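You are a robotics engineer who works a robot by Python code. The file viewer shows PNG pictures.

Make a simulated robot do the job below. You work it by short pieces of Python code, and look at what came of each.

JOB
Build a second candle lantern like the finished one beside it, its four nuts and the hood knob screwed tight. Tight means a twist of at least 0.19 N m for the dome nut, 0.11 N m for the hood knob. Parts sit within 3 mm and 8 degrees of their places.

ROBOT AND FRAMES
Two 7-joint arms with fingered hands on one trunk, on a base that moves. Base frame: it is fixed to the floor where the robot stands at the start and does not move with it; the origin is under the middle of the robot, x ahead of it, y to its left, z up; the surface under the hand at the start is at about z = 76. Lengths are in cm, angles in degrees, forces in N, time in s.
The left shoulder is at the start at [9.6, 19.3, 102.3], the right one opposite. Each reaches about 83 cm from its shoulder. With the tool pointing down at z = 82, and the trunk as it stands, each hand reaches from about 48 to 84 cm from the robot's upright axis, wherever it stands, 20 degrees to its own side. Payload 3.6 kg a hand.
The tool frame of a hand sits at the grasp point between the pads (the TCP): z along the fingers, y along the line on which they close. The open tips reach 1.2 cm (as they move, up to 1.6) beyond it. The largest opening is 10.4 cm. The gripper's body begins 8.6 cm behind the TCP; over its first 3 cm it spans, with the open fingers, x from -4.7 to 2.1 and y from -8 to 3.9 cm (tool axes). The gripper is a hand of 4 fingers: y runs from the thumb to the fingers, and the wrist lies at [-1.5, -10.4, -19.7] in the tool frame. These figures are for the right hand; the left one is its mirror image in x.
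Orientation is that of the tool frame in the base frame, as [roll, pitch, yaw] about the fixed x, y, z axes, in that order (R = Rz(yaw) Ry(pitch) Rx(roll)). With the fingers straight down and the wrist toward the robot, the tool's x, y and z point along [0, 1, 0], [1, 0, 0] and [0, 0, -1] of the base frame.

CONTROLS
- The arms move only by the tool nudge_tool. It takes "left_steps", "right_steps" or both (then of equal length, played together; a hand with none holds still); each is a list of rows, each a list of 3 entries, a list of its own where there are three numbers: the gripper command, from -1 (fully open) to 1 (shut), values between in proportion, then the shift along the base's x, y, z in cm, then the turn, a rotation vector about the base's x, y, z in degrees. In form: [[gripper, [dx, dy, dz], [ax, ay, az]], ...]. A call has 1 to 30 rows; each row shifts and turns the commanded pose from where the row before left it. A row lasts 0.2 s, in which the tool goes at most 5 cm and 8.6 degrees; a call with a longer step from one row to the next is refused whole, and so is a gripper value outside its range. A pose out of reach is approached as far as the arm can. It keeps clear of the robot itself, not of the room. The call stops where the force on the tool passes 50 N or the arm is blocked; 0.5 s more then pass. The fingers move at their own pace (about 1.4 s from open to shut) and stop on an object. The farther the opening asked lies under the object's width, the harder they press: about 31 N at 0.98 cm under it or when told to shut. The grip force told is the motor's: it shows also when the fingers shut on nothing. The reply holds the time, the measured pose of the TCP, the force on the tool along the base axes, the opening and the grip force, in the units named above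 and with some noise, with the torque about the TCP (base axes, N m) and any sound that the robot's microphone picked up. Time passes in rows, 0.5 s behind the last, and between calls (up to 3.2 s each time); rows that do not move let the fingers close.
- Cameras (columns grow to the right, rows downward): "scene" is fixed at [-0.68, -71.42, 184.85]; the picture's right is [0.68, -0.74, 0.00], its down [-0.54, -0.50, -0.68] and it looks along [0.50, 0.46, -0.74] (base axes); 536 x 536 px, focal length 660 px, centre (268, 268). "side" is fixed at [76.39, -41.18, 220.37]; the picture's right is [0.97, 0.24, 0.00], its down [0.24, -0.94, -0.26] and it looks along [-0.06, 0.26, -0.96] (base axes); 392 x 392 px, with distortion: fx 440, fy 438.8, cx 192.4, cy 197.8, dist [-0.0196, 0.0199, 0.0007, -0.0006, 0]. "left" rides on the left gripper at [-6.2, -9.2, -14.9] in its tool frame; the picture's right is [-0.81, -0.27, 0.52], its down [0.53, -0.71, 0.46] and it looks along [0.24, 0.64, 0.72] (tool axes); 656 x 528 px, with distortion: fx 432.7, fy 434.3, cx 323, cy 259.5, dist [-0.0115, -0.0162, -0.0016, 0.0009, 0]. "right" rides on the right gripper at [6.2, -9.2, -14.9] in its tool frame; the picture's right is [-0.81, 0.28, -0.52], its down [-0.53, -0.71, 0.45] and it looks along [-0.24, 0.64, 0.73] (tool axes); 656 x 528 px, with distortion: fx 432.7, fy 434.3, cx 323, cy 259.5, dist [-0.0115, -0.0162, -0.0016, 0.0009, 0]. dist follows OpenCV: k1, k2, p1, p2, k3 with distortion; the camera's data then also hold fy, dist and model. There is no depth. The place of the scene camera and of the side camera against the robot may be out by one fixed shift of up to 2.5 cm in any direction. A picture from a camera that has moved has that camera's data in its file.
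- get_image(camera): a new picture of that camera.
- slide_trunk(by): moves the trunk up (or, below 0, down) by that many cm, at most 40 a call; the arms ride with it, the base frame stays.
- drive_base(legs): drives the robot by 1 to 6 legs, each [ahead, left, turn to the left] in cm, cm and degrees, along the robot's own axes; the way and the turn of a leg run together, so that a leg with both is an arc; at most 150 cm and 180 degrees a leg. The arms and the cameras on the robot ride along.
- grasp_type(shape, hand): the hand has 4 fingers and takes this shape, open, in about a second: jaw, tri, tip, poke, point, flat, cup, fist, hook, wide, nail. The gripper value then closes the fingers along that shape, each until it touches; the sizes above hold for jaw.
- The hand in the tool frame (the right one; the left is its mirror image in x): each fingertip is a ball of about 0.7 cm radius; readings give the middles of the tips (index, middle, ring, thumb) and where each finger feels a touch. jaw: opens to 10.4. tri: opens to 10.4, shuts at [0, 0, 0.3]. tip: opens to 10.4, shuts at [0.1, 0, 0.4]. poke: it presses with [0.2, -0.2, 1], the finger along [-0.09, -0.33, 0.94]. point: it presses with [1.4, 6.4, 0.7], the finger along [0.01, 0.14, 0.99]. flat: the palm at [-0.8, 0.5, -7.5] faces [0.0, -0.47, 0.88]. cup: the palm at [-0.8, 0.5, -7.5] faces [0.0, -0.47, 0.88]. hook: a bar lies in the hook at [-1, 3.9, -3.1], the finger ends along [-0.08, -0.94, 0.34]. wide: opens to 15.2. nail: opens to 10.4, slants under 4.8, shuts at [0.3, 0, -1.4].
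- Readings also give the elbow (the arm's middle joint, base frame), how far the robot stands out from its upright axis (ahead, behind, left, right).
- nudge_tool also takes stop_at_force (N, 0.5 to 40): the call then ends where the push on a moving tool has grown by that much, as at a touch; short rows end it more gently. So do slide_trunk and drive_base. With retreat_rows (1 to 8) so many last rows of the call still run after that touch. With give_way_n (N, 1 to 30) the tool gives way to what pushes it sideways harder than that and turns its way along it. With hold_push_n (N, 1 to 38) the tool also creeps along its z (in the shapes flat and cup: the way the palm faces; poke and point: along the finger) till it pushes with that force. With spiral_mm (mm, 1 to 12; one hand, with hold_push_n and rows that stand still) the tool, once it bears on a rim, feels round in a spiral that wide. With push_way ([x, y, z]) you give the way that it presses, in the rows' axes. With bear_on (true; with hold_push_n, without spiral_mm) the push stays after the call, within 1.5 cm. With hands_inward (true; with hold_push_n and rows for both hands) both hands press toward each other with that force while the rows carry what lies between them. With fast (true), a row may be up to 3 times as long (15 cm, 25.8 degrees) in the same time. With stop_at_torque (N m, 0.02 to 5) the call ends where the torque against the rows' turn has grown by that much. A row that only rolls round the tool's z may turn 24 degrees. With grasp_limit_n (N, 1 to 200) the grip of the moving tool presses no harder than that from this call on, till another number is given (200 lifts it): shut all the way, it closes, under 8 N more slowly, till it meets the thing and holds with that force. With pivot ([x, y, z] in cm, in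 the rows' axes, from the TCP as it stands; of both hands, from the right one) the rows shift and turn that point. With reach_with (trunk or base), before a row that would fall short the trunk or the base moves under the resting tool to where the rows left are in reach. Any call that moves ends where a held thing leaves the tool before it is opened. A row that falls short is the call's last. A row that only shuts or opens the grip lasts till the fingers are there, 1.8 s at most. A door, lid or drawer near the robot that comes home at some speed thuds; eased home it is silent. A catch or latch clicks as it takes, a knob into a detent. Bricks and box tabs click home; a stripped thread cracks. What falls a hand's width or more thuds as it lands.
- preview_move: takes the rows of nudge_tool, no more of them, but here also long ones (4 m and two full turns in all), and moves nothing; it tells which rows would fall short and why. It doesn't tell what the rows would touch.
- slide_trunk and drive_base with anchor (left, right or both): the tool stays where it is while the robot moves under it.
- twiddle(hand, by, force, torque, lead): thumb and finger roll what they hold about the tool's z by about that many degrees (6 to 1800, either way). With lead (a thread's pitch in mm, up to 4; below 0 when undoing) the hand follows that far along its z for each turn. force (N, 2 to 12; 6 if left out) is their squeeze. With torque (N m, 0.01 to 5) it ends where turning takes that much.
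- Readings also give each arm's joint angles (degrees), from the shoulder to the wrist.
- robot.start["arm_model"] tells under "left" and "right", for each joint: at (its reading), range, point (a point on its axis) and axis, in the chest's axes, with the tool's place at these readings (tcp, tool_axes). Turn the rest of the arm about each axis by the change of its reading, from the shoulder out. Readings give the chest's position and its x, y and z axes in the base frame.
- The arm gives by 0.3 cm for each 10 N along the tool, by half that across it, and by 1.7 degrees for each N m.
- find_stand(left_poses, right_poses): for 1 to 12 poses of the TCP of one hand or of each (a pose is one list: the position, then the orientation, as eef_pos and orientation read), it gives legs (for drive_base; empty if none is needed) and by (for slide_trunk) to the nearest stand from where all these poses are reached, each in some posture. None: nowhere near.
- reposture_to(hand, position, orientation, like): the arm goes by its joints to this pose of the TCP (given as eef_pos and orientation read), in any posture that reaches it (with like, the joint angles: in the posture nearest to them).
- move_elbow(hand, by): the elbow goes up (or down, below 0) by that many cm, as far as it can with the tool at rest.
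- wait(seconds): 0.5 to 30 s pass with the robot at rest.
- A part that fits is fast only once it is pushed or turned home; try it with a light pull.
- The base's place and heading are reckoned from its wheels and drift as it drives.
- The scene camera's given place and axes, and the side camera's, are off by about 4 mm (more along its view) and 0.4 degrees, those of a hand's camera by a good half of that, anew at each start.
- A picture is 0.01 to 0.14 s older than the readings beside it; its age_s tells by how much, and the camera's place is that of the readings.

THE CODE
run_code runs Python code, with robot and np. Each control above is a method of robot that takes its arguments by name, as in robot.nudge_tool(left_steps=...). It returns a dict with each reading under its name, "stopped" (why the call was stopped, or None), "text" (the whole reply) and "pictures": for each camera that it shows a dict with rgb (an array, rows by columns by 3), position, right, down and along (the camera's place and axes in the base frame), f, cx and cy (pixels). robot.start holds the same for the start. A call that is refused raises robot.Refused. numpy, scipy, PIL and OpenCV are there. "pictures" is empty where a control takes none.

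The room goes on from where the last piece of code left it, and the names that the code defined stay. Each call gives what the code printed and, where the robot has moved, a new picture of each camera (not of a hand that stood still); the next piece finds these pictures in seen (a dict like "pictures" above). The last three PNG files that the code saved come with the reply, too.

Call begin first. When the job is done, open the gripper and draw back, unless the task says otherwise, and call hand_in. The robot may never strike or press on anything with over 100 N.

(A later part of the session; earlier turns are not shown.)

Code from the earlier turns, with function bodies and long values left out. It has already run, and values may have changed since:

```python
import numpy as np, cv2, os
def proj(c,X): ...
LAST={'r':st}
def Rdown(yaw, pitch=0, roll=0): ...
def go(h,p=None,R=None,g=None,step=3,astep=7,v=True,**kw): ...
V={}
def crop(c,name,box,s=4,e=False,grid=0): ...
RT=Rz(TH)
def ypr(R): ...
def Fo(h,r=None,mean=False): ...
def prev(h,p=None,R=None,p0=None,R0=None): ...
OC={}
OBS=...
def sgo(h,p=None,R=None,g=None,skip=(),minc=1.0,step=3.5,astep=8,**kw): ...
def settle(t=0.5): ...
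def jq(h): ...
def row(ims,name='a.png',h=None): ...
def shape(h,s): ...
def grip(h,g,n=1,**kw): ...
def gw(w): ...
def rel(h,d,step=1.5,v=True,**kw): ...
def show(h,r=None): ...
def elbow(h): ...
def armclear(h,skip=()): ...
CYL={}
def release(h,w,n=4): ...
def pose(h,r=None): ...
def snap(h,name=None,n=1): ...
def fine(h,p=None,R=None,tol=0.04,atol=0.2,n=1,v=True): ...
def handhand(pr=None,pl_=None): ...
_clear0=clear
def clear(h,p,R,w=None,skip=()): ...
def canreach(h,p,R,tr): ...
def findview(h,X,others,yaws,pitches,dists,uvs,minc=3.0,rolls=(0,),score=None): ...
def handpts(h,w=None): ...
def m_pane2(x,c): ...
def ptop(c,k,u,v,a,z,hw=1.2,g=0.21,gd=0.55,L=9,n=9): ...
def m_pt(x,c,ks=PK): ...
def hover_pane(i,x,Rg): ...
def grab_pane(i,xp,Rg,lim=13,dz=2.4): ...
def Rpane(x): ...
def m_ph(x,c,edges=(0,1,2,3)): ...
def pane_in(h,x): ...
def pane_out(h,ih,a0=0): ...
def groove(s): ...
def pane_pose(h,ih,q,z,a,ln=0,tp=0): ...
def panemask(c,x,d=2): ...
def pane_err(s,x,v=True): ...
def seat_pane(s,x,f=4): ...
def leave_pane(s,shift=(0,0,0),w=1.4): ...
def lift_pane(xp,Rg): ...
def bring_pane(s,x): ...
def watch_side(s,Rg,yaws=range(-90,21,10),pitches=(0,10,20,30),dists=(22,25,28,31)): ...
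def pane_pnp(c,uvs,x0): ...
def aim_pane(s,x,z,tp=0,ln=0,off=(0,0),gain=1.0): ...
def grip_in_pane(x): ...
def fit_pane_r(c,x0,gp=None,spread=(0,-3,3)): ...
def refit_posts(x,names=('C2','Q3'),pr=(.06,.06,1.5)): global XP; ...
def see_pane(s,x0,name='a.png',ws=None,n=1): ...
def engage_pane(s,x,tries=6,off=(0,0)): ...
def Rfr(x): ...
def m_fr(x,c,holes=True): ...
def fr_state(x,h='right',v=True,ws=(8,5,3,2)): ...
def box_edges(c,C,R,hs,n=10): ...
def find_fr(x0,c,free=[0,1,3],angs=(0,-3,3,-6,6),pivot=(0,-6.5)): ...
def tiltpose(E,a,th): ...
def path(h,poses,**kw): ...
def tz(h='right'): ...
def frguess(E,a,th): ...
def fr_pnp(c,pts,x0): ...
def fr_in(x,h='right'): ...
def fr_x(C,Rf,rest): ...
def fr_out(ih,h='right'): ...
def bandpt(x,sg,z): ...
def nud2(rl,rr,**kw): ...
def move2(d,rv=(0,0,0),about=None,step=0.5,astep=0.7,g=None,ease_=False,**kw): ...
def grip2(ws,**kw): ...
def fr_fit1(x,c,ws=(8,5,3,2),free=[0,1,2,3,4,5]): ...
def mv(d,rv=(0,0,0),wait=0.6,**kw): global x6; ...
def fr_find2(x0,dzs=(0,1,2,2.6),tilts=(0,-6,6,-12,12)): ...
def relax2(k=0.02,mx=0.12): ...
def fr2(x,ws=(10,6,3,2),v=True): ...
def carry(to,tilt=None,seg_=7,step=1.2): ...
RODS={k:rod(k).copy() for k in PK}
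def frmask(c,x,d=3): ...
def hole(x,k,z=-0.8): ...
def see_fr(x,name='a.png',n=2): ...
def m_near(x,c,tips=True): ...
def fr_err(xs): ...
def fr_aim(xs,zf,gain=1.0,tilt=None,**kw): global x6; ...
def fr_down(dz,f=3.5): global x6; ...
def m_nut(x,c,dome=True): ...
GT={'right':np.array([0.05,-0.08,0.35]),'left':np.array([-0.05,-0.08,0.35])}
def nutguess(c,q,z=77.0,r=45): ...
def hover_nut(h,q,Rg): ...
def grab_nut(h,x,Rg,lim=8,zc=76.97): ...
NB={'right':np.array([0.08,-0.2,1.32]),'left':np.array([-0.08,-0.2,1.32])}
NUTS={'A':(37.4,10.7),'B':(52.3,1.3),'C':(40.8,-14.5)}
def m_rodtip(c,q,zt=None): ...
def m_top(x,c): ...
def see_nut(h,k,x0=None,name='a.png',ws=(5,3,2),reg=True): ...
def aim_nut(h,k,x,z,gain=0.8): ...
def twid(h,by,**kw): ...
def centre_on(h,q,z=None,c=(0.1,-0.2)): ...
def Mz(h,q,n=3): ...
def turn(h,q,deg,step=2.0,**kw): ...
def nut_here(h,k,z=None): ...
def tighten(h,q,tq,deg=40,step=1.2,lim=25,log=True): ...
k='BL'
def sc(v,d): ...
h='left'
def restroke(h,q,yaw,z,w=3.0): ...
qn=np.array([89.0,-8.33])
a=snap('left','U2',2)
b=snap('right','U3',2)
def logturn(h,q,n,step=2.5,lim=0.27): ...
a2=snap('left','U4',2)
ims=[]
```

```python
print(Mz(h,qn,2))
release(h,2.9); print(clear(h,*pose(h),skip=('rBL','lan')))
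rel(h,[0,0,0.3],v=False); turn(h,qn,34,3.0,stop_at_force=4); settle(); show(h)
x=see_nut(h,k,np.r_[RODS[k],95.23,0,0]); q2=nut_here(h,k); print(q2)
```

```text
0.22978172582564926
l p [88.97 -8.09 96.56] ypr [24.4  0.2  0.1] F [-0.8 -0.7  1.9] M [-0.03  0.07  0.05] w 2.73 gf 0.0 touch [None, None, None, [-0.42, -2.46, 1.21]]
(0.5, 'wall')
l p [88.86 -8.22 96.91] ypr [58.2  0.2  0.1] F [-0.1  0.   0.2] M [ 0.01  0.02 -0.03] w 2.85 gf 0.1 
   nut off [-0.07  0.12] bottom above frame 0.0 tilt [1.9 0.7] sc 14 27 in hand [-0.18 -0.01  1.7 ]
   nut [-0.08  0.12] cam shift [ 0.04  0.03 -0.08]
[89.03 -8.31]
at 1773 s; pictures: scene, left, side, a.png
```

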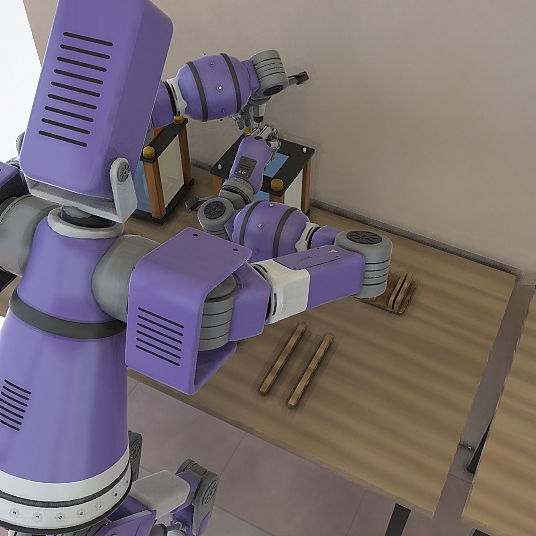

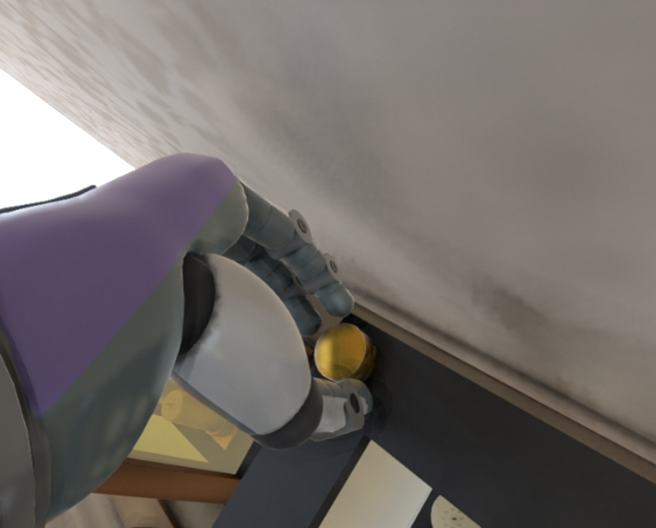

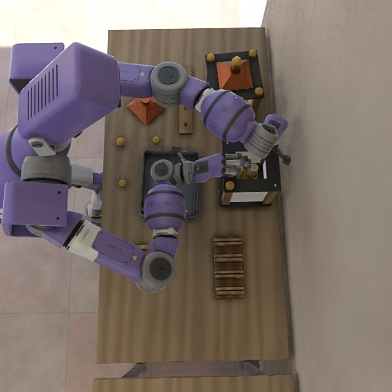

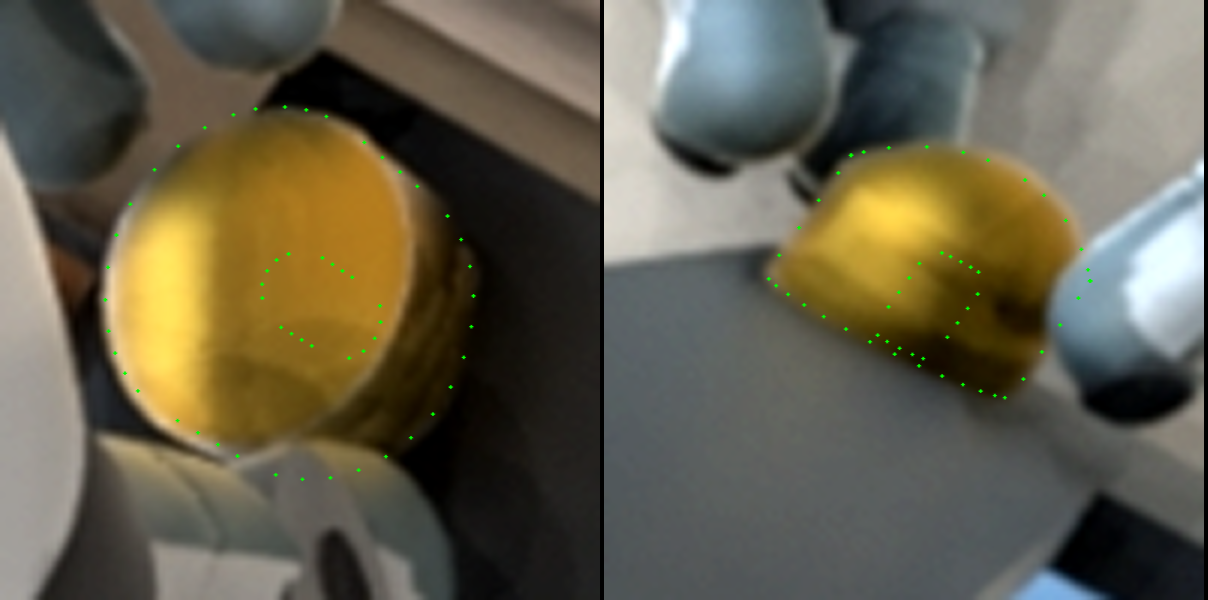

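```python
qn=np.array([89.02,-8.33]); Rg=Rdown(58)
fine(h,np.r_[qn,96.8]-Rg@np.array([0,-0.08,0]),Rg); settle(); show(h)
r=tighten(h,qn,0.28,deg=35,step=1.2,lim=27); print(r['left_fingertips'])
```

```text
l p [89.1  -8.29 96.8 ] ypr [57.9 -0.1 -0. ] F [-0.2 -0.8  0.3] M [-0.01  0.    0.  ] w 2.85 gf 0.0 
l p [89.1  -8.29 96.8 ] ypr [57.9 -0.1 -0. ] F [-0.   0.1 -0.2] M [-0.02  0.03  0.  ] w 2.85 gf 0.1 
l p [89.1  -8.57 97.48] ypr [57.8 -0.2 -0.4] F [ 1.7 -2.3  9.4] M [-0.06  0.01  0.  ] w 1.46 gf 11.9 touch [[-0.46, 1.01, 0.91], [0.42, 1.21, 1.15], None, [0.25, -0.65, 0.65]]
turned -34.7 stopped None M0 0.015 0.022 M end [ 0.01 -0.01  0.04] F [ 1.2 -1.5  5.6]
   held 0.022
l p [89.04 -8.58 97.37] ypr [23.2 -0.2 -0.4] F [ 0.2 -0.4  6.4] M [-0.01  0.    0.04] w 1.61 gf 5.4 touch [[-0.57, 0.96, 0.7], [0.56, 1.19, 0.89], None, [0.04, -0.87, 0.6]]
[[-0.83, 1.18, 0.27], [0.94, 1.51, 0.37], [2.54, -0.64, -5.95], [-0.13, -1.31, 0.12]]
at 1787 s; pictures: scene, left, side
```

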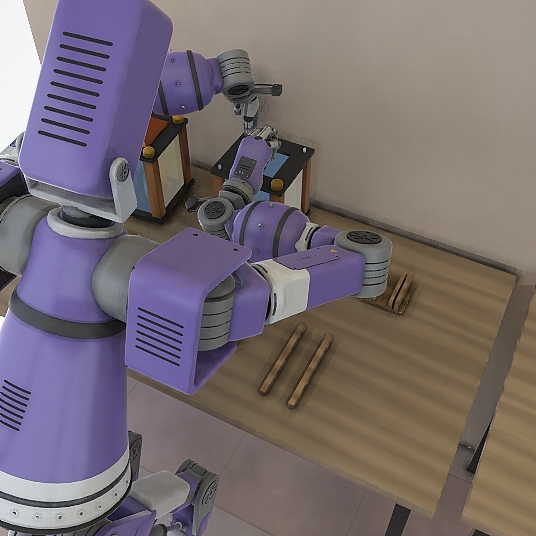

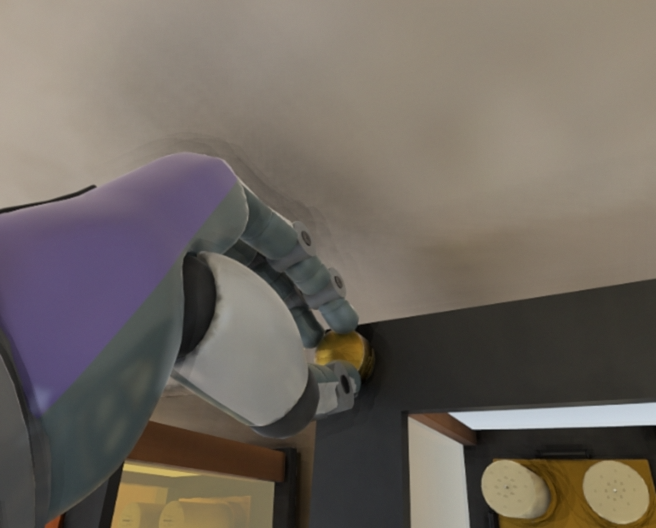

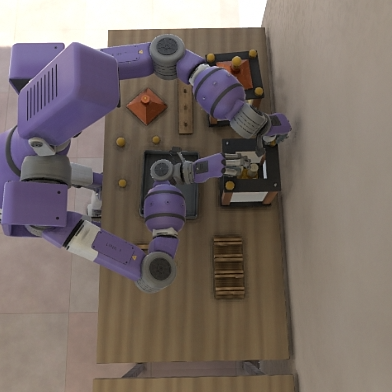

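```python
rel(h,[0,0,0.3],v=False); release(h,3.0); turn(h,qn,58-ypr(pose(h)[1])[0],3.0,stop_at_force=4); settle()
fine(h,np.r_[qn,97.6]-Rg@np.array([0,-0.05,0]),Rg); settle(); q2=nut_here(h,k); print(q2)
go(h,np.r_[qn,96.66]-Rg@np.array([0,-0.05,0]),Rg,step=0.15,stop_at_force=2.5); settle(); show(h); print(LAST['r']['left_fingertips'])
x=see_nut(h,k,np.r_[RODS[k],95.23,0,0])
```

```text
l p [89.02 -8.52 97.52] ypr [23.3 -0.3 -0.3] F [ 0.3 -0.1  0.3] M [ 0.01  0.01 -0.03] w 3.19 gf 0.1 
l p [89.04 -8.27 97.52] ypr [57.9  0.   0. ] F [-0.1  0.   0. ] M [-0.01  0.01  0.  ] w 3.21 gf 0.1 
   nut [-0.07  0.16] cam shift [ 0.11 -0.06  0.08]
[89.07 -8.31]
l p [89.05 -8.26 96.63] ypr [57.9  0.   0. ] F [-0.4 -0.6  0.6] M [-0.01 -0.02 -0.01] w 3.21 gf 0.1 touch [None, None, None, [-0.36, -2.6, 1.26]]
l p [89.04 -8.26 96.61] ypr [57.9  0.   0.1] F [-0.1  0.2  1.3] M [-0.08  0.    0.01] w 2.99 gf 0.0 touch [None, None, None, [-0.35, -2.58, 1.22]]
[[-0.88, 2.2, 0.46], [0.88, 2.11, 0.42], [2.53, -0.74, -5.59], [-0.1, -2.26, 0.34]]
   nut off [-0.05  0.07] bottom above frame 0.02 tilt [1.1 1.3] sc 10 26 in hand [-0.05 -0.09  1.38]
at 1797 s; pictures: scene, left, side, a.png
```

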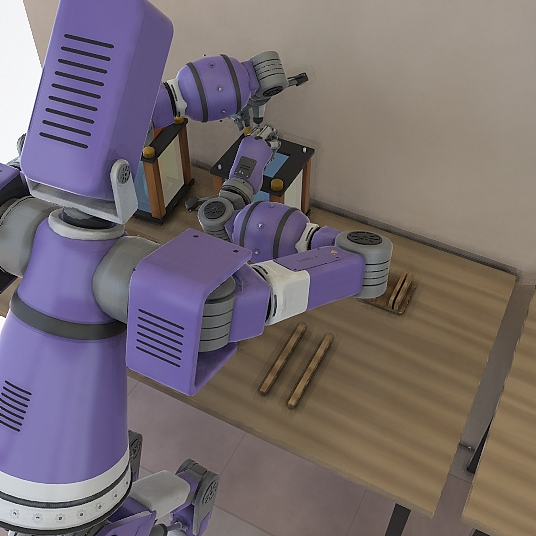

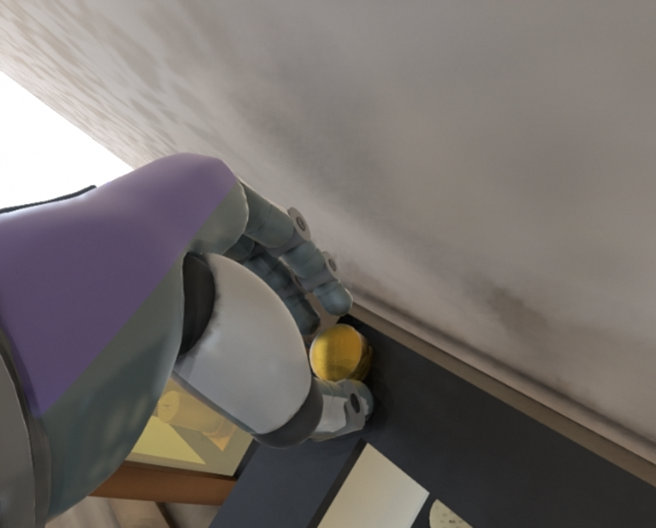

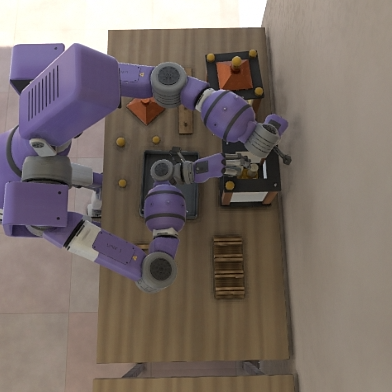

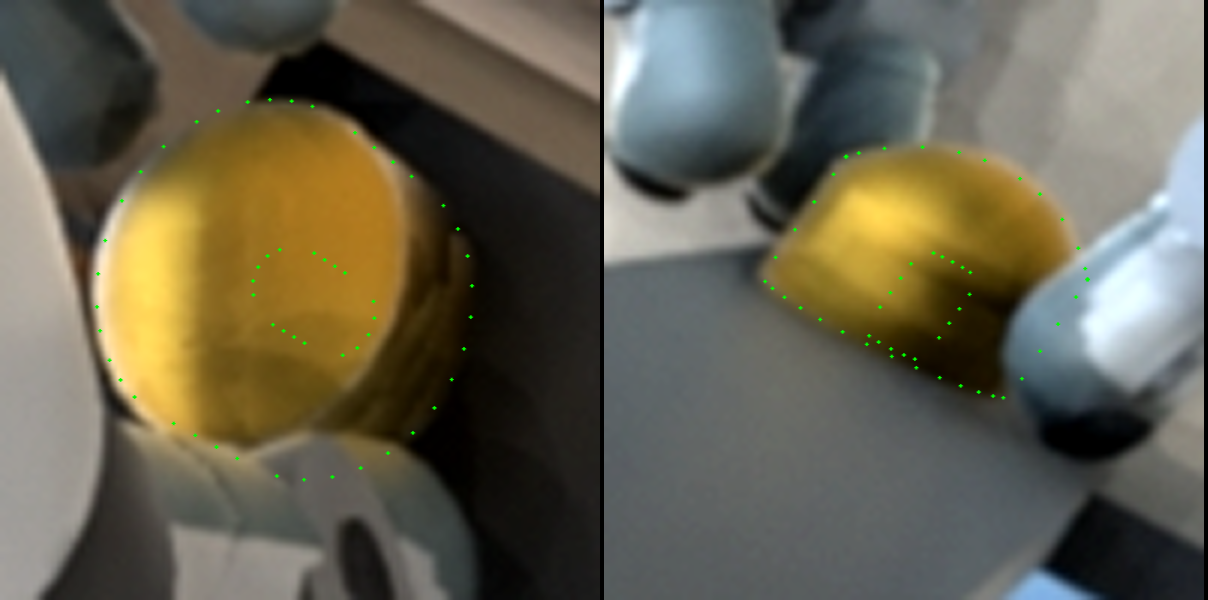

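```python
qn=np.array([89.02,-8.32])
r=tighten(h,qn,0.28,deg=34,step=1.2,lim=25); print(r['left_fingertips'])
```

```text
l p [89.04 -8.26 96.61] ypr [57.9  0.   0.1] F [-1.5 -2.7  1.6] M [-0.05  0.02  0.  ] w 1.46 gf 25.0 touch [[-0.69, 1.07, 0.24], [0.49, 1.17, 0.65], None, [-0.11, -1.25, 0.4]]
   >> stopped in row 26 (left hand): the torque grew by the amount asked; the commanded pose is now the measured one
turned -28.1 stopped stopped in row 26 (left hand): the torque grew by the amount asked; the commanded pose is now the measured one M0 0.025 0.01 M end [0.01 0.07 0.28] F [ 0.2 -2.   0.3]
   held 0.267
l p [89.02 -8.35 96.55] ypr [29.8 -0.3 -0.2] F [ 0.3 -1.4  0.1] M [-0.01  0.04  0.27] w 1.5 gf 25.6 touch [[-0.64, 1.1, 0.28], [0.68, 1.16, 0.48], None, [0.2, -1.28, 0.39]]
[[-0.83, 1.52, 0.49], [1.02, 1.36, 0.27], [2.59, -0.39, -6.56], [0.14, -1.59, 0.36]]
at 1812 s; pictures: scene, left, side
```

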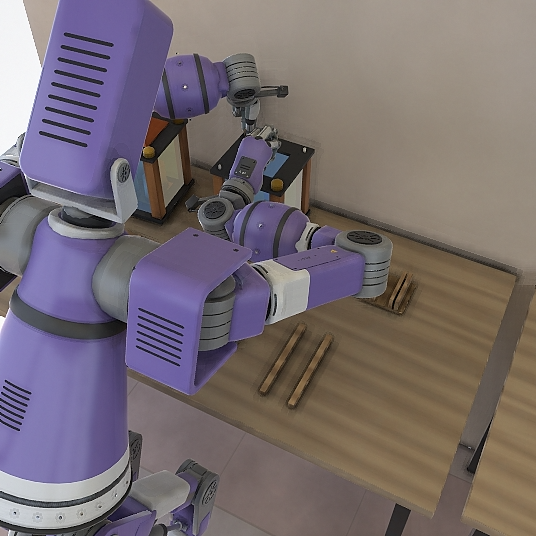

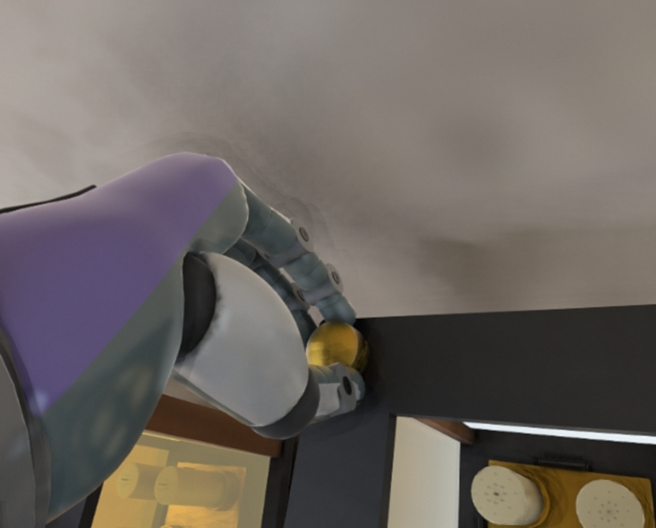

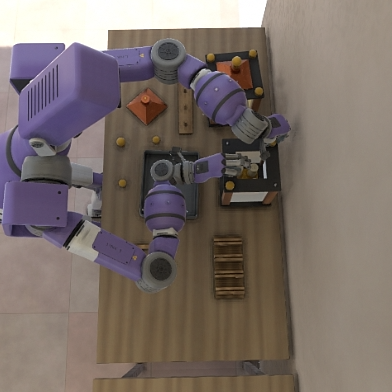

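```python
release(h,2.9); rel(h,[0,0,1.6],0.4,stop_at_force=4); 
sgo(h,[85,-7,101.5],Rdown(35),skip=('rBL',),minc=0.3,step=1.5)
CYL['rBL']=(89.03,-8.34,1.2,97.05)
sgo(h,[72,-2,106],Rdown(0)); print(jq(h),elbow(h),armclear(h),handhand())
sgo(h,[64,10,104],Rdown(-30)); print(jq(h),elbow(h),armclear(h),handhand())
h='right'
sgo(h,[72,-22,104],Rdown(10,30)); print(jq(h),elbow(h),armclear(h),handhand())
sgo(h,[62,-12,98],Rdown(20,0)); print(jq(h),elbow(h),armclear(h),handhand())
shape(h,'tip'); grip(h,gw(4.0),3); print(NUTS)
```

```text
l p [89.01 -8.33 96.57] ypr [29.5 -0.3 -0.3] F [-0.2  0.1  0.7] M [-0.03  0.02  0.04] w 2.84 gf 0.1 touch [None, None, None, [-0.44, -2.61, 1.19]]
l p [89.02 -8.33 98.18] ypr [29.5 -0.2 -0.3] F [-0.2 -1.2  0.5] M [ 0.01 -0.01  0.02] w 2.91 gf 0.0 
l p [ 85.04  -6.99 101.48] ypr [35.   0.1 -0. ] F [0.4 0.7 0.1] M [ 0.01 -0.01 -0.03] w 2.91 gf 0.1 
l p [ 72.01  -2.04 105.99] ypr [-0.   0.1  0. ] F [ 0.5 -0.4  0.6] M [-0.03  0.02  0.01] w 2.91 gf 0.1 
[122.1  46.  -72.9 118.6  65.2 -93.3  67.9] [ 51.3   25.09 117.4 ] (19.7, 'finknob') 12.3
l p [ 63.97   9.96 103.96] ypr [-30.   0.   0.] F [ 0.4  0.7 -0.7] M [-0.01  0.    0.01] w 2.91 gf 0.0 
[111.8  81.5 -64.2 128.3  89.5 -69.7  18.6] [ 34.65  35.02 115.68] (25.2, 'finknob') 18.3
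r p [ 72.03 -21.97 104.01] ypr [10.1 30.1 -0.1] F [-0.  -0.1 -0.2] M [-0.    0.06  0.  ] w 3.69 gf 0.0 
[112.9  48.3 -82.8 138.1  23.1 -82.3  81.3] [ 50.42 -55.14 113.38] (24.9, 'lan') 25.4
r p [ 62.   -11.97  97.96] ypr [20.   0.  -0.1] F [-0.5  1.1  0.4] M [ 0.01 -0.   -0.05] w 3.69 gf 0.1 
[113.9  26.  -80.8 130.7  54.1 -93.5  80.6] [ 57.41 -45.29 113.41] (22.4, 'lan') 15.1
{'A': array([37.3 , 10.63]), 'B': array([52.16,  1.28]), 'C': array([ 40.75, -14.32])}
at 1826 s; pictures: scene, right, left, side
```

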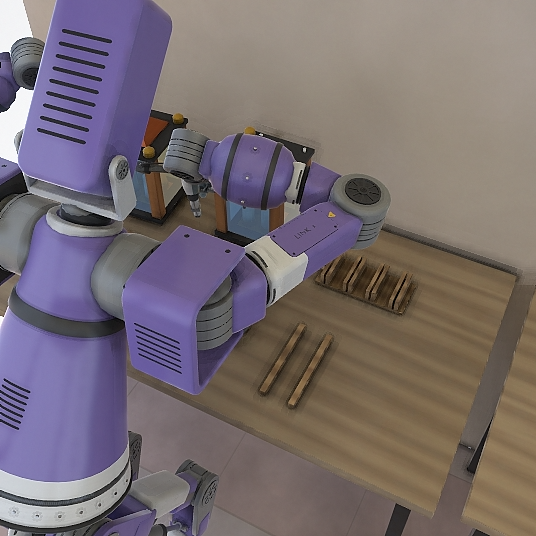

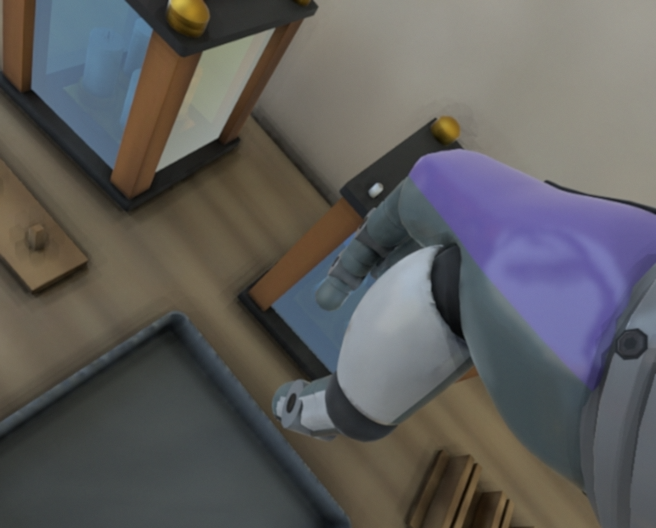

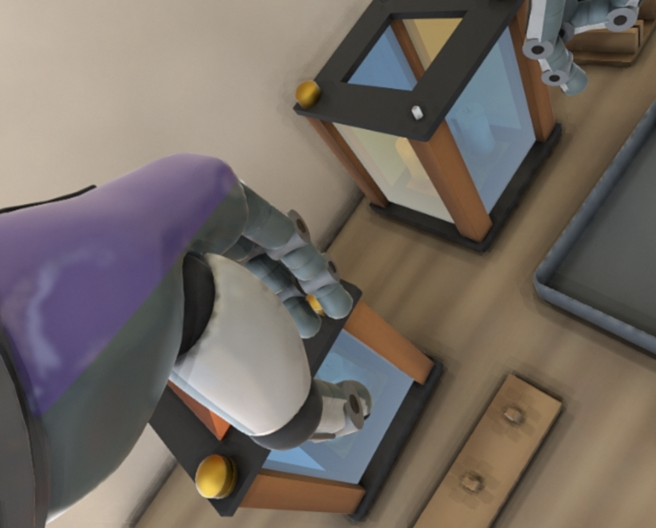

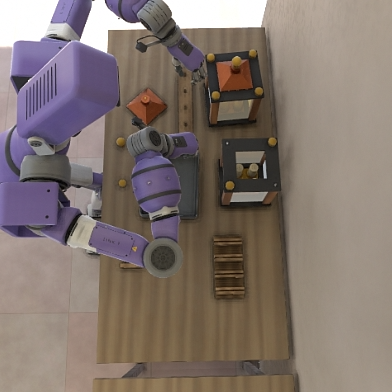

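```python
sgo('left',[62,24,104],Rdown(-45)); print(jq('left'),armclear('left'))
q=NUTS['B']
for y in(-10,0,10,20,30,40):
    Rg=Rdown(y); p=np.r_[q,76.97]-Rg@GT['right']
    print(y,_clear0('right',p,Rg,4.0,('nutB','table')),handhand(pr=(p,Rg)),canreach('right',p,Rg,13.6),canreach('right',p+[0,0,8],Rg,13.6),prev('right',p,Rg)[:60])
```

```text
l p [ 61.96  24.02 104.02] ypr [-45.1   0.   -0. ] F [ 0.3 -0.5  0.4] M [-0.01 -0.02 -0.01] w 2.91 gf 0.1 
[105.2  94.9 -62.  106.6 115.5 -72.  -33.8] (27.8, 'fin')
-10 (0.7, 'tray') 23.1 1 1 every row is in reach
right fingertips at the last pose, as 
0 (0.9, 'tray') 24.8 1 1 every row is in reach
right fingertips at the last pose, as 
10 (1.2, 'tray') 26.3 1 1 every row is in reach
right fingertips at the last pose, as 
20 (1.5, 'tray') 26.0 1 1 every row is in reach
right fingertips at the last pose, as 
30 (1.6, 'tray') 25.8 1 1 every row is in reach
right fingertips at the last pose, as 
40 (1.1, 'tray') 25.7 1 1 every row is in reach
right fingertips at the last pose, as
at 1827 s; pictures: scene, left, side
```

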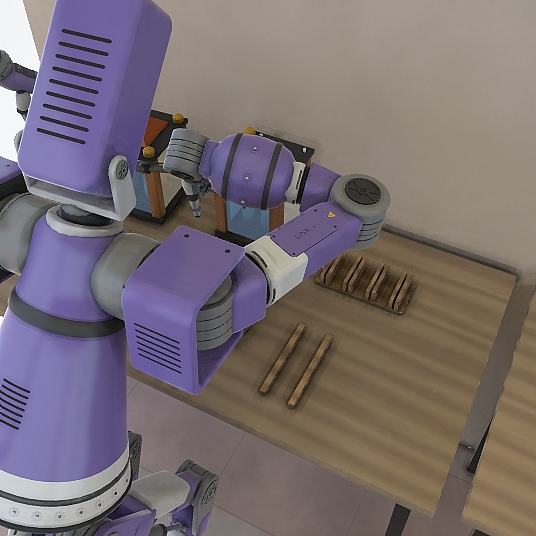

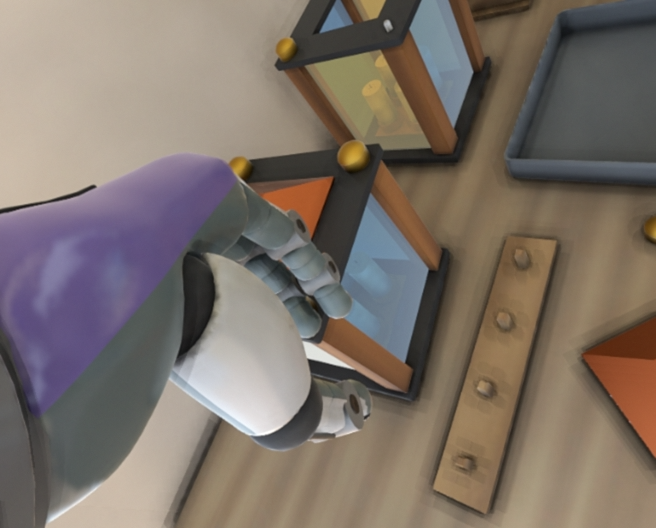

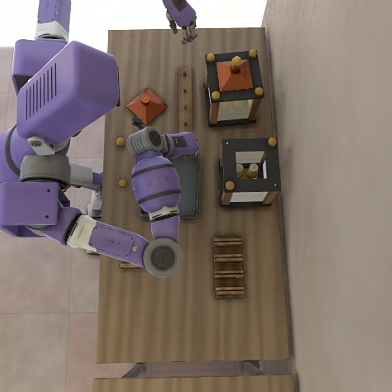

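```python
h='right'; Rg=Rdown(25)
sgo(h,np.r_[q,89],Rg); print(jq(h),elbow(h),armclear(h))
xn=hover_nut(h,q,Rg); print(jq(h),elbow(h),armclear(h),clear(h,*pose(h),skip=('nutB','table')))
```

```text
r p [52.12  1.28 89.06] ypr [24.9 -0.1 -0. ] F [ 0.3 -0.5 -1.4] M [-0.03  0.01 -0.01] w 3.97 gf 0.1 
[105.   -3.  -95.3 122.2  39.2 -99.6  96.5] [ 57.77 -29.5  108.05] (15.3, 'lan')
r p [52.26  1.25 82.37] ypr [25.1  0.   0. ] F [0.1 0.6 0.5] M [ 0.04 -0.01 -0.02] w 3.97 gf 0.1 
fit [52.37  1.16] inliers ['23/27'] med 0.35
r p [52.46  1.13 79.94] ypr [25.1  0.   0. ] F [-0.3 -0.3 -0.3] M [-0.02 -0.01  0.02] w 3.97 gf 0.0 
fit [52.4   1.16] inliers ['22/26'] med 0.24
[  94.6   -0.5 -105.2  115.5   24.6  -91.3   95. ] [ 55.78 -30.86 101.95] (14.3, 'tray') (2.2, 'tray')
at 1831 s; pictures: scene, right, side, a.png
```

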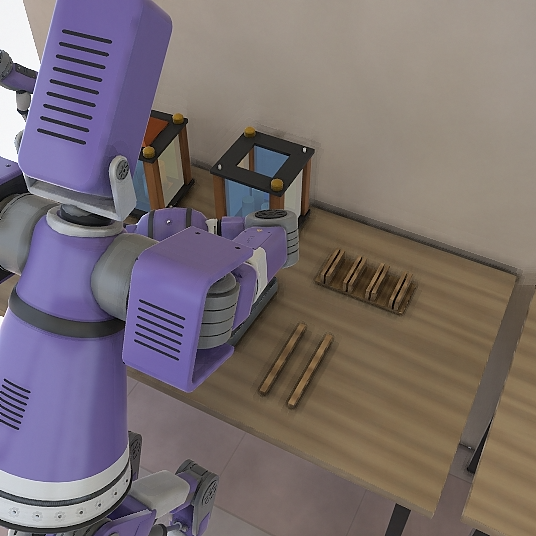

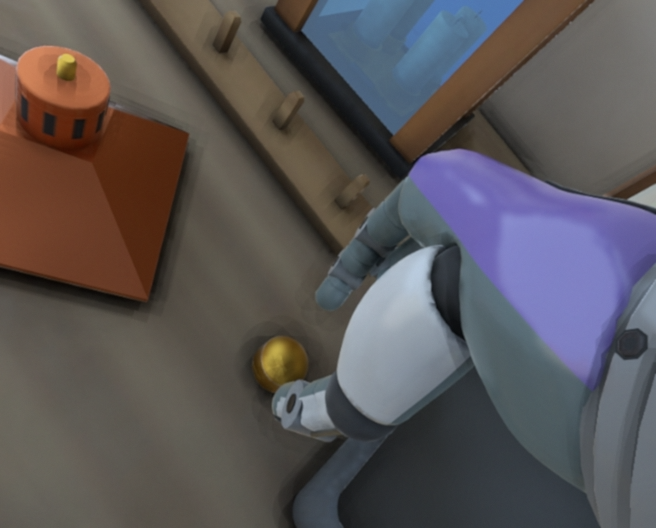

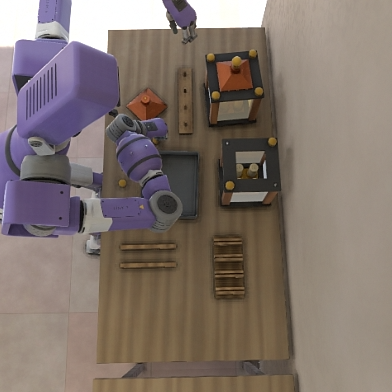

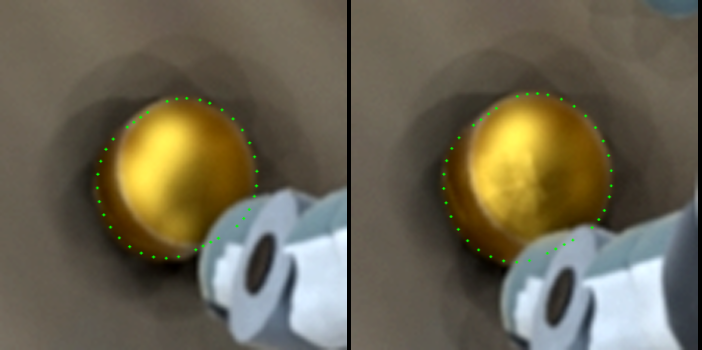

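```python
V['H0']=snap(h,None,3); V['H1']=V['U0']
grab_nut(h,xn,Rg); show(h); del OBS['nutB']
```

```text
r p [52.51  1.15 77.33] ypr [24.9  0.1 -0. ] F [-0.3 -0.2  0.4] M [-0.02  0.01  0.01] w 3.97 gf 0.1 
[[0.01, 2.71, 0.4], [-0.9, -0.35, -4.8], [-2.5, -0.71, -5.45], [-0.01, -2.82, 0.29]]
r p [52.49  1.16 77.32] ypr [24.9  0.1  0. ] F [-0.2  0.5  0.3] M [-0.03 -0.02 -0.01] w 2.33 gf 8.6 touch [[-0.02, 1.43, 0.29], None, None, [0.09, -1.13, 0.15]]
[[0.04, 1.9, 0.42], [-0.78, -0.32, -5.94], [-2.51, -0.44, -6.57], [0.03, -1.57, 0.19]]
r p [52.51  1.16 80.29] ypr [24.8  0.2  0. ] F [ 0.2 -0.4 -0.6] M [ 0.   -0.02  0.03] w 2.43 gf 8.1 touch [[0.05, 1.44, 0.29], None, None, [0.12, -1.06, 0.18]]
r p [52.51  1.16 80.29] ypr [24.8  0.2  0. ] F [-0.3 -0.3 -0.7] M [-0.02 -0.03 -0.05] w 2.43 gf 7.6 touch [[0.1, 1.4, 0.36], None, None, [0.02, -1.11, 0.2]]
at 1839 s; pictures: scene, right, side
```

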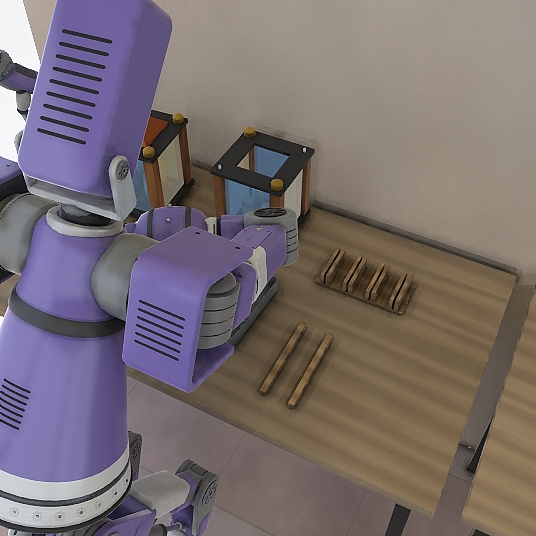

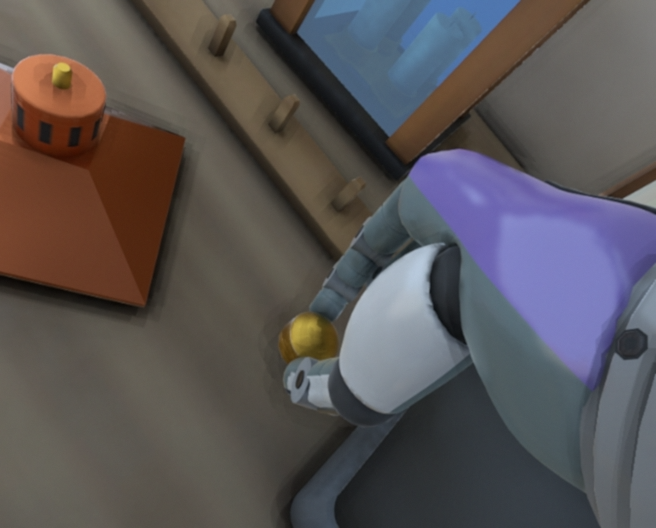

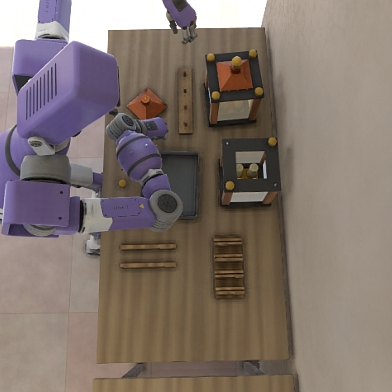

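```python
h='right'; k='BR'
sgo(h,[54,0,90],Rdown(25),step=2); sgo(h,[64,-12,101],Rdown(10)); sgo(h,[78,-24,103],Rdown(-20)); print(jq(h),elbow(h),armclear(h))
Rg=Rdown(-52); NB['right']=np.array([0.05,0.1,1.32]); pt=np.r_[RODS[k],98.2]-Rg@NB[h]
others=[(pt,Rg),(pt+[0,0,-1],Rdown(-30)),(pt+[0,0,-1],Rdown(-66)),(pt+[-4,0,3],Rdown(-45))]
L=findview('left',np.r_[RODS[k],96.3],others,range(-60,46,15),(25,40,55,65),(24,28,32),[(476,290),(556,200),(446,120),(576,330),(546,430)],score=sc,minc=2.5)
print(len(L))
for s_,p,R,info in L[:10]: print(round(s_,1),p.round(1),info,(p+R@OC['left']).round(1),canreach('left',p,R,13.6))
```

```text
r p [54.04  0.05 90.  ] ypr [25.  -0.1  0. ] F [-0.1 -0.7  0.4] M [-0.02  0.01 -0.01] w 2.3 gf 7.9 touch [[0.07, 1.37, 0.23], None, None, [0.18, -1.12, 0.17]]
r p [ 64.02 -11.99 100.98] ypr [9.9 0.  0. ] F [-0.9 -1.   0.4] M [-0.   -0.05 -0.01] w 2.29 gf 7.8 touch [[0.07, 1.45, 0.28], None, None, [0.18, -1.17, 0.21]]
r p [ 77.98 -23.98 102.99] ypr [-20.   -0.1   0. ] F [ 0.6 -0.3 -0.1] M [ 0.    0.   -0.01] w 2.29 gf 8.0 touch [[0.11, 1.47, 0.33], None, None, [0.21, -1.14, 0.22]]
[ 119.2   30.6  -76.5  101.7   55.2 -101.5   83.5] [ 56.14 -47.29 116.4 ] (21.9, 'lan')
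37
31.8 [ 78.8 -12.4 101.6] (0, 65, 0, 28, (576, 330), 3.4, 5.3) [ 61.5 -18.6  99.4] 1
31.9 [ 76.7 -15.4 101.6] (15, 65, 0, 28, (576, 330), 3.4, 4.5) [ 61.6 -25.9  99.4] 1
33.8 [ 81.7 -10.  101.6] (-15, 65, 0, 28, (576, 330), 3.1, 5.1) [ 63.4 -11.6  99.4] 1
35.4 [ 70.5 -17.1  96.9] (30, 55, 0, 32, (556, 200), 2.8, 10.2) [ 58.5 -31.2  97.8] 1
35.8 [ 74.9 -11.9 102. ] (0, 65, 0, 32, (576, 330), 4.0, 7.5) [ 57.6 -18.1  99.9] 1
35.9 [ 72.8 -15.9 102. ] (15, 65, 0, 32, (576, 330), 4.3, 7.4) [ 57.7 -26.4  99.9] 1
37.8 [ 78.   -8.6 102. ] (-15, 65, 0, 32, (576, 330), 2.9, 7.2) [ 59.7 -10.1  99.9] 1
37.9 [ 71.7 -20.4 102. ] (30, 65, 0, 32, (576, 330), 3.7, 7.9) [ 59.9 -34.4  99.9] 1
38.9 [ 74.3 -27.9  96.8] (45, 65, 0, 32, (476, 290), 2.9, 8.9) [ 66.5 -44.5  94.7] 0
39.5 [ 73.  -12.3 100.4] (15, 40, 0, 32, (556, 200), 3.4, 7.8) [ 58.6 -22.5 105.8] 1
at 1844 s; pictures: scene, right, side
```

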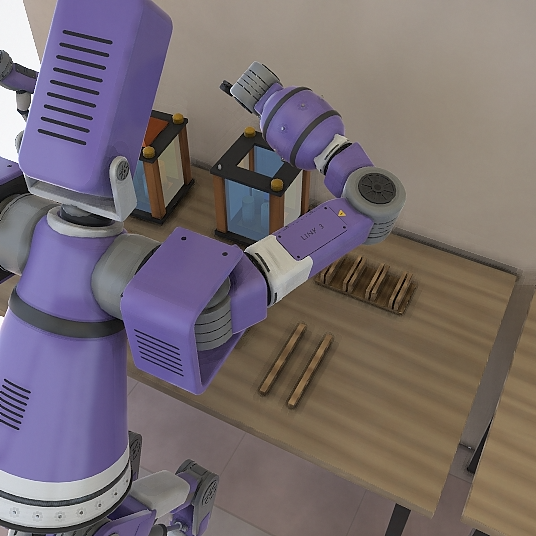

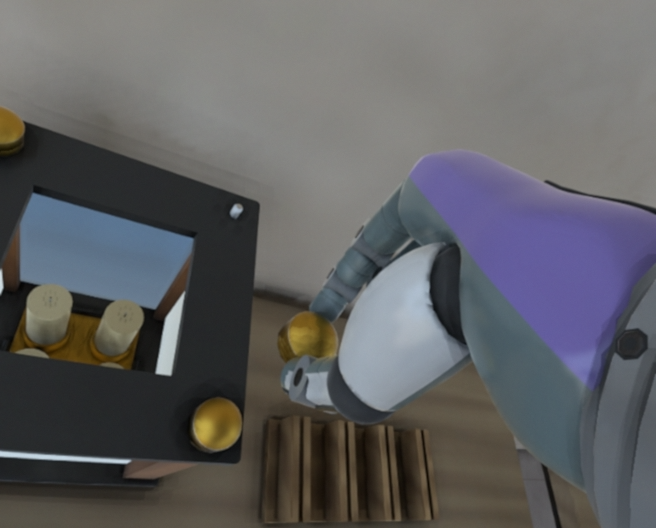

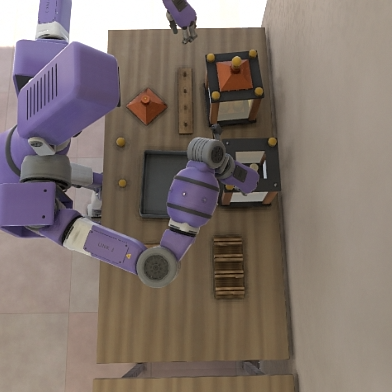

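```python
sgo(h,pt+[-4,0,3.0],Rdown(-45),step=2.5); print(jq(h),elbow(h),armclear(h),handhand())
s_,p,R,info=L[0]; o='left'
sgo(o,[64,6,105],Rdown(-25,20)); print(jq(o),elbow(o),armclear(o),handhand())
sgo(o,[72,-4,104],Rdown(-15,45)); print(jq(o),elbow(o),armclear(o),handhand())
sgo(o,p+[-2,2,1],R); print(jq(o),elbow(o),armclear(o),handhand())
sgo(o,p,R); print(jq(o),elbow(o),armclear(o),handhand())
sgo(h,pt,Rg,skip=('rBR',),step=1.0,astep=3,stop_at_force=4); print(jq(h),elbow(h),armclear(h),handhand()); settle()
x=see_nut(h,k,ws=(8,5,3,2))
```

```text
r p [ 85.03 -21.99 102.52] ypr [-45.   0.   0.] F [ 0.6 -0.3 -0.4] M [ 0.01 -0.04 -0.03] w 2.29 gf 7.9 touch [[0.18, 1.41, 0.29], None, None, [0.21, -1.12, 0.19]]
[ 120.3   12.6  -79.3   69.8   49.5 -105.9   93.4] [ 58.85 -37.95 116.85] (16.5, 'wall') 34.6
l p [ 64.07   6.02 104.96] ypr [-25.   20.   -0.1] F [ 0.9 -0.1  0.3] M [-0.02  0.01 -0.04] w 2.91 gf 0.0 
[101.5  89.6 -60.6 142.9  66.7 -48.4  39.6] [ 30.71  35.79 115.73] (27.0, 'fin') 19.8
Traceback (most recent call last):
  File "code235", line 4, in <module>
    sgo(o,[72,-4,104],Rdown(-15,45)); print(jq(o),elbow(o),armclear(o),handhand())
    ~~~^^^^^^^^^^^^^^^^^^^^^^^^^^^^^
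  File "code13", line 80, in sgo
    if not t.startswith('every row is in reach'): raise RuntimeError('reach: '+t[:700])
                                                  ^^^^^^^^^^^^^^^^^^^^^^^^^^^^^^^^^^^^^
RuntimeError: reach: left hand would fall short: row 1, 2 (row 1: joint 4 at its end (1 is at the shoulder); short by 4.2 cm and 9.0 degrees; another posture of the arm reaches the last pose; with reach_with the robot looks for a place from which the rows are in reach)
left fingertips at the last pose, as now bent (base frame): [[72.2, 14.5, 105.2], [72.1, 16.3, 105.2], [66.0, 17.9, 107.4], [69.0, 15.4, 102.2]]
at 1847 s; pictures: scene, right, left, side
```

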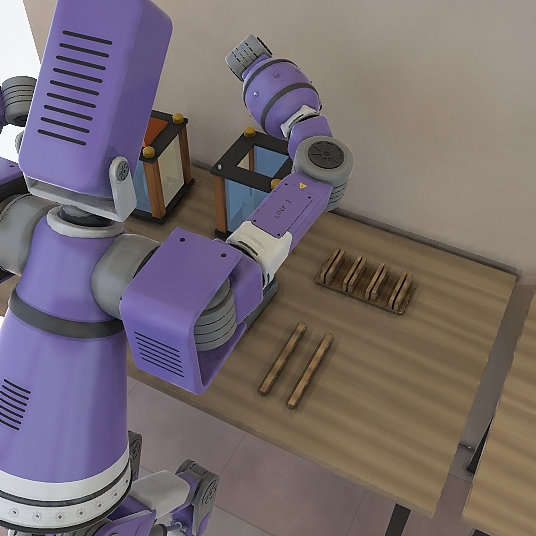

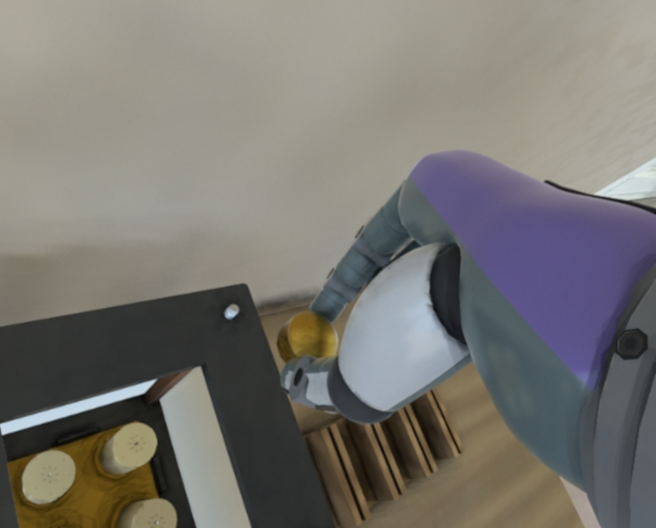

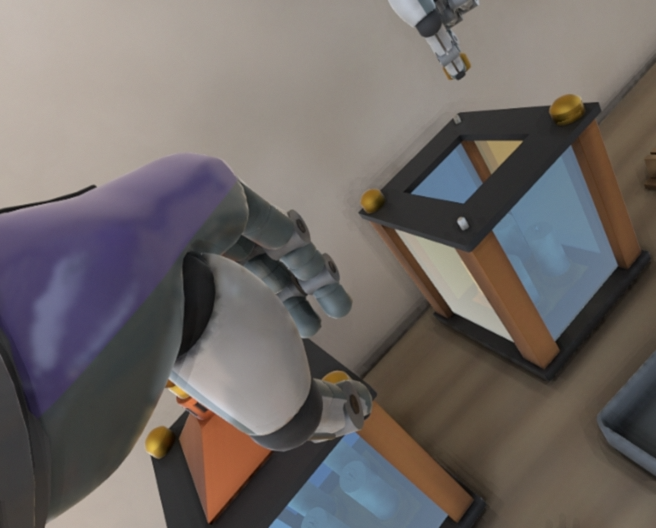

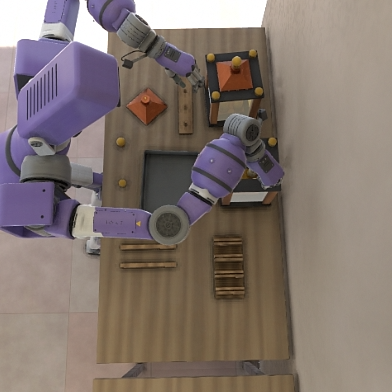

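```python
sgo(o,[72,-5,103],Rdown(-15,22)); print(jq(o),elbow(o),armclear(o),handhand())
sgo(o,p+[-1.5,2,0.5],R); print(jq(o),elbow(o),armclear(o),handhand())
sgo(o,p,R); print(jq(o),elbow(o),armclear(o),handhand())
sgo(h,pt,Rg,skip=('rBR',),step=1.0,astep=3,stop_at_force=4); print(jq(h),elbow(h),armclear(h),handhand()); settle()
x=see_nut(h,k,ws=(8,5,3,2))
```

```text
l p [ 71.97  -5.01 103.  ] ypr [-14.9  22.   -0. ] F [ 0.8  0.4 -0.6] M [ 0.01 -0.   -0.04] w 2.91 gf 0.0 
[105.9  53.4 -70.5 134.8  37.3 -75.7  66.5] [ 48.07  27.96 111.71] (18.3, 'fin') 9.8
l p [ 77.35 -10.39 102.08] ypr [-0.1 65.   0. ] F [-0.  -0.9  0.3] M [ 0.02 -0.01  0.01] w 2.91 gf 0.1 
[ 87.4  34.4 -85.9 123.  -41.1 -86.3  88.4] [ 50.79  19.82 101.25] (11.0, 'fin') 7.6
l p [ 78.83 -12.4  101.62] ypr [-0.1 65.   0.1] F [ 0.4  0.3 -0.4] M [-0.01  0.01  0.01] w 2.91 gf 0.0 
[ 87.4  30.  -85.2 117.8 -41.2 -85.3  88.3] [ 51.75  17.86 100.97] (9.9, 'fin') 5.4
r p [ 89.03 -21.96  99.48] ypr [-52.    0.1  -0.1] F [ 0.3 -0.1  0. ] M [-0.01 -0.03 -0.01] w 2.21 gf 7.5 touch [[0.09, 1.36, 0.29], None, None, [0.21, -1.13, 0.21]]
[119.3   2.7 -81.2  47.4  46.6 -99.6  91.2] [ 59.13 -32.61 116.23] (12.1, 'wall') 5.8
   nut off [0.04 0.15] bottom above frame 2.88 tilt [ 1.5 -0.8] sc 14 33 in hand [0.19 0.01 1.37]
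at 1853 s; pictures: scene, right, left, side, a.png
```

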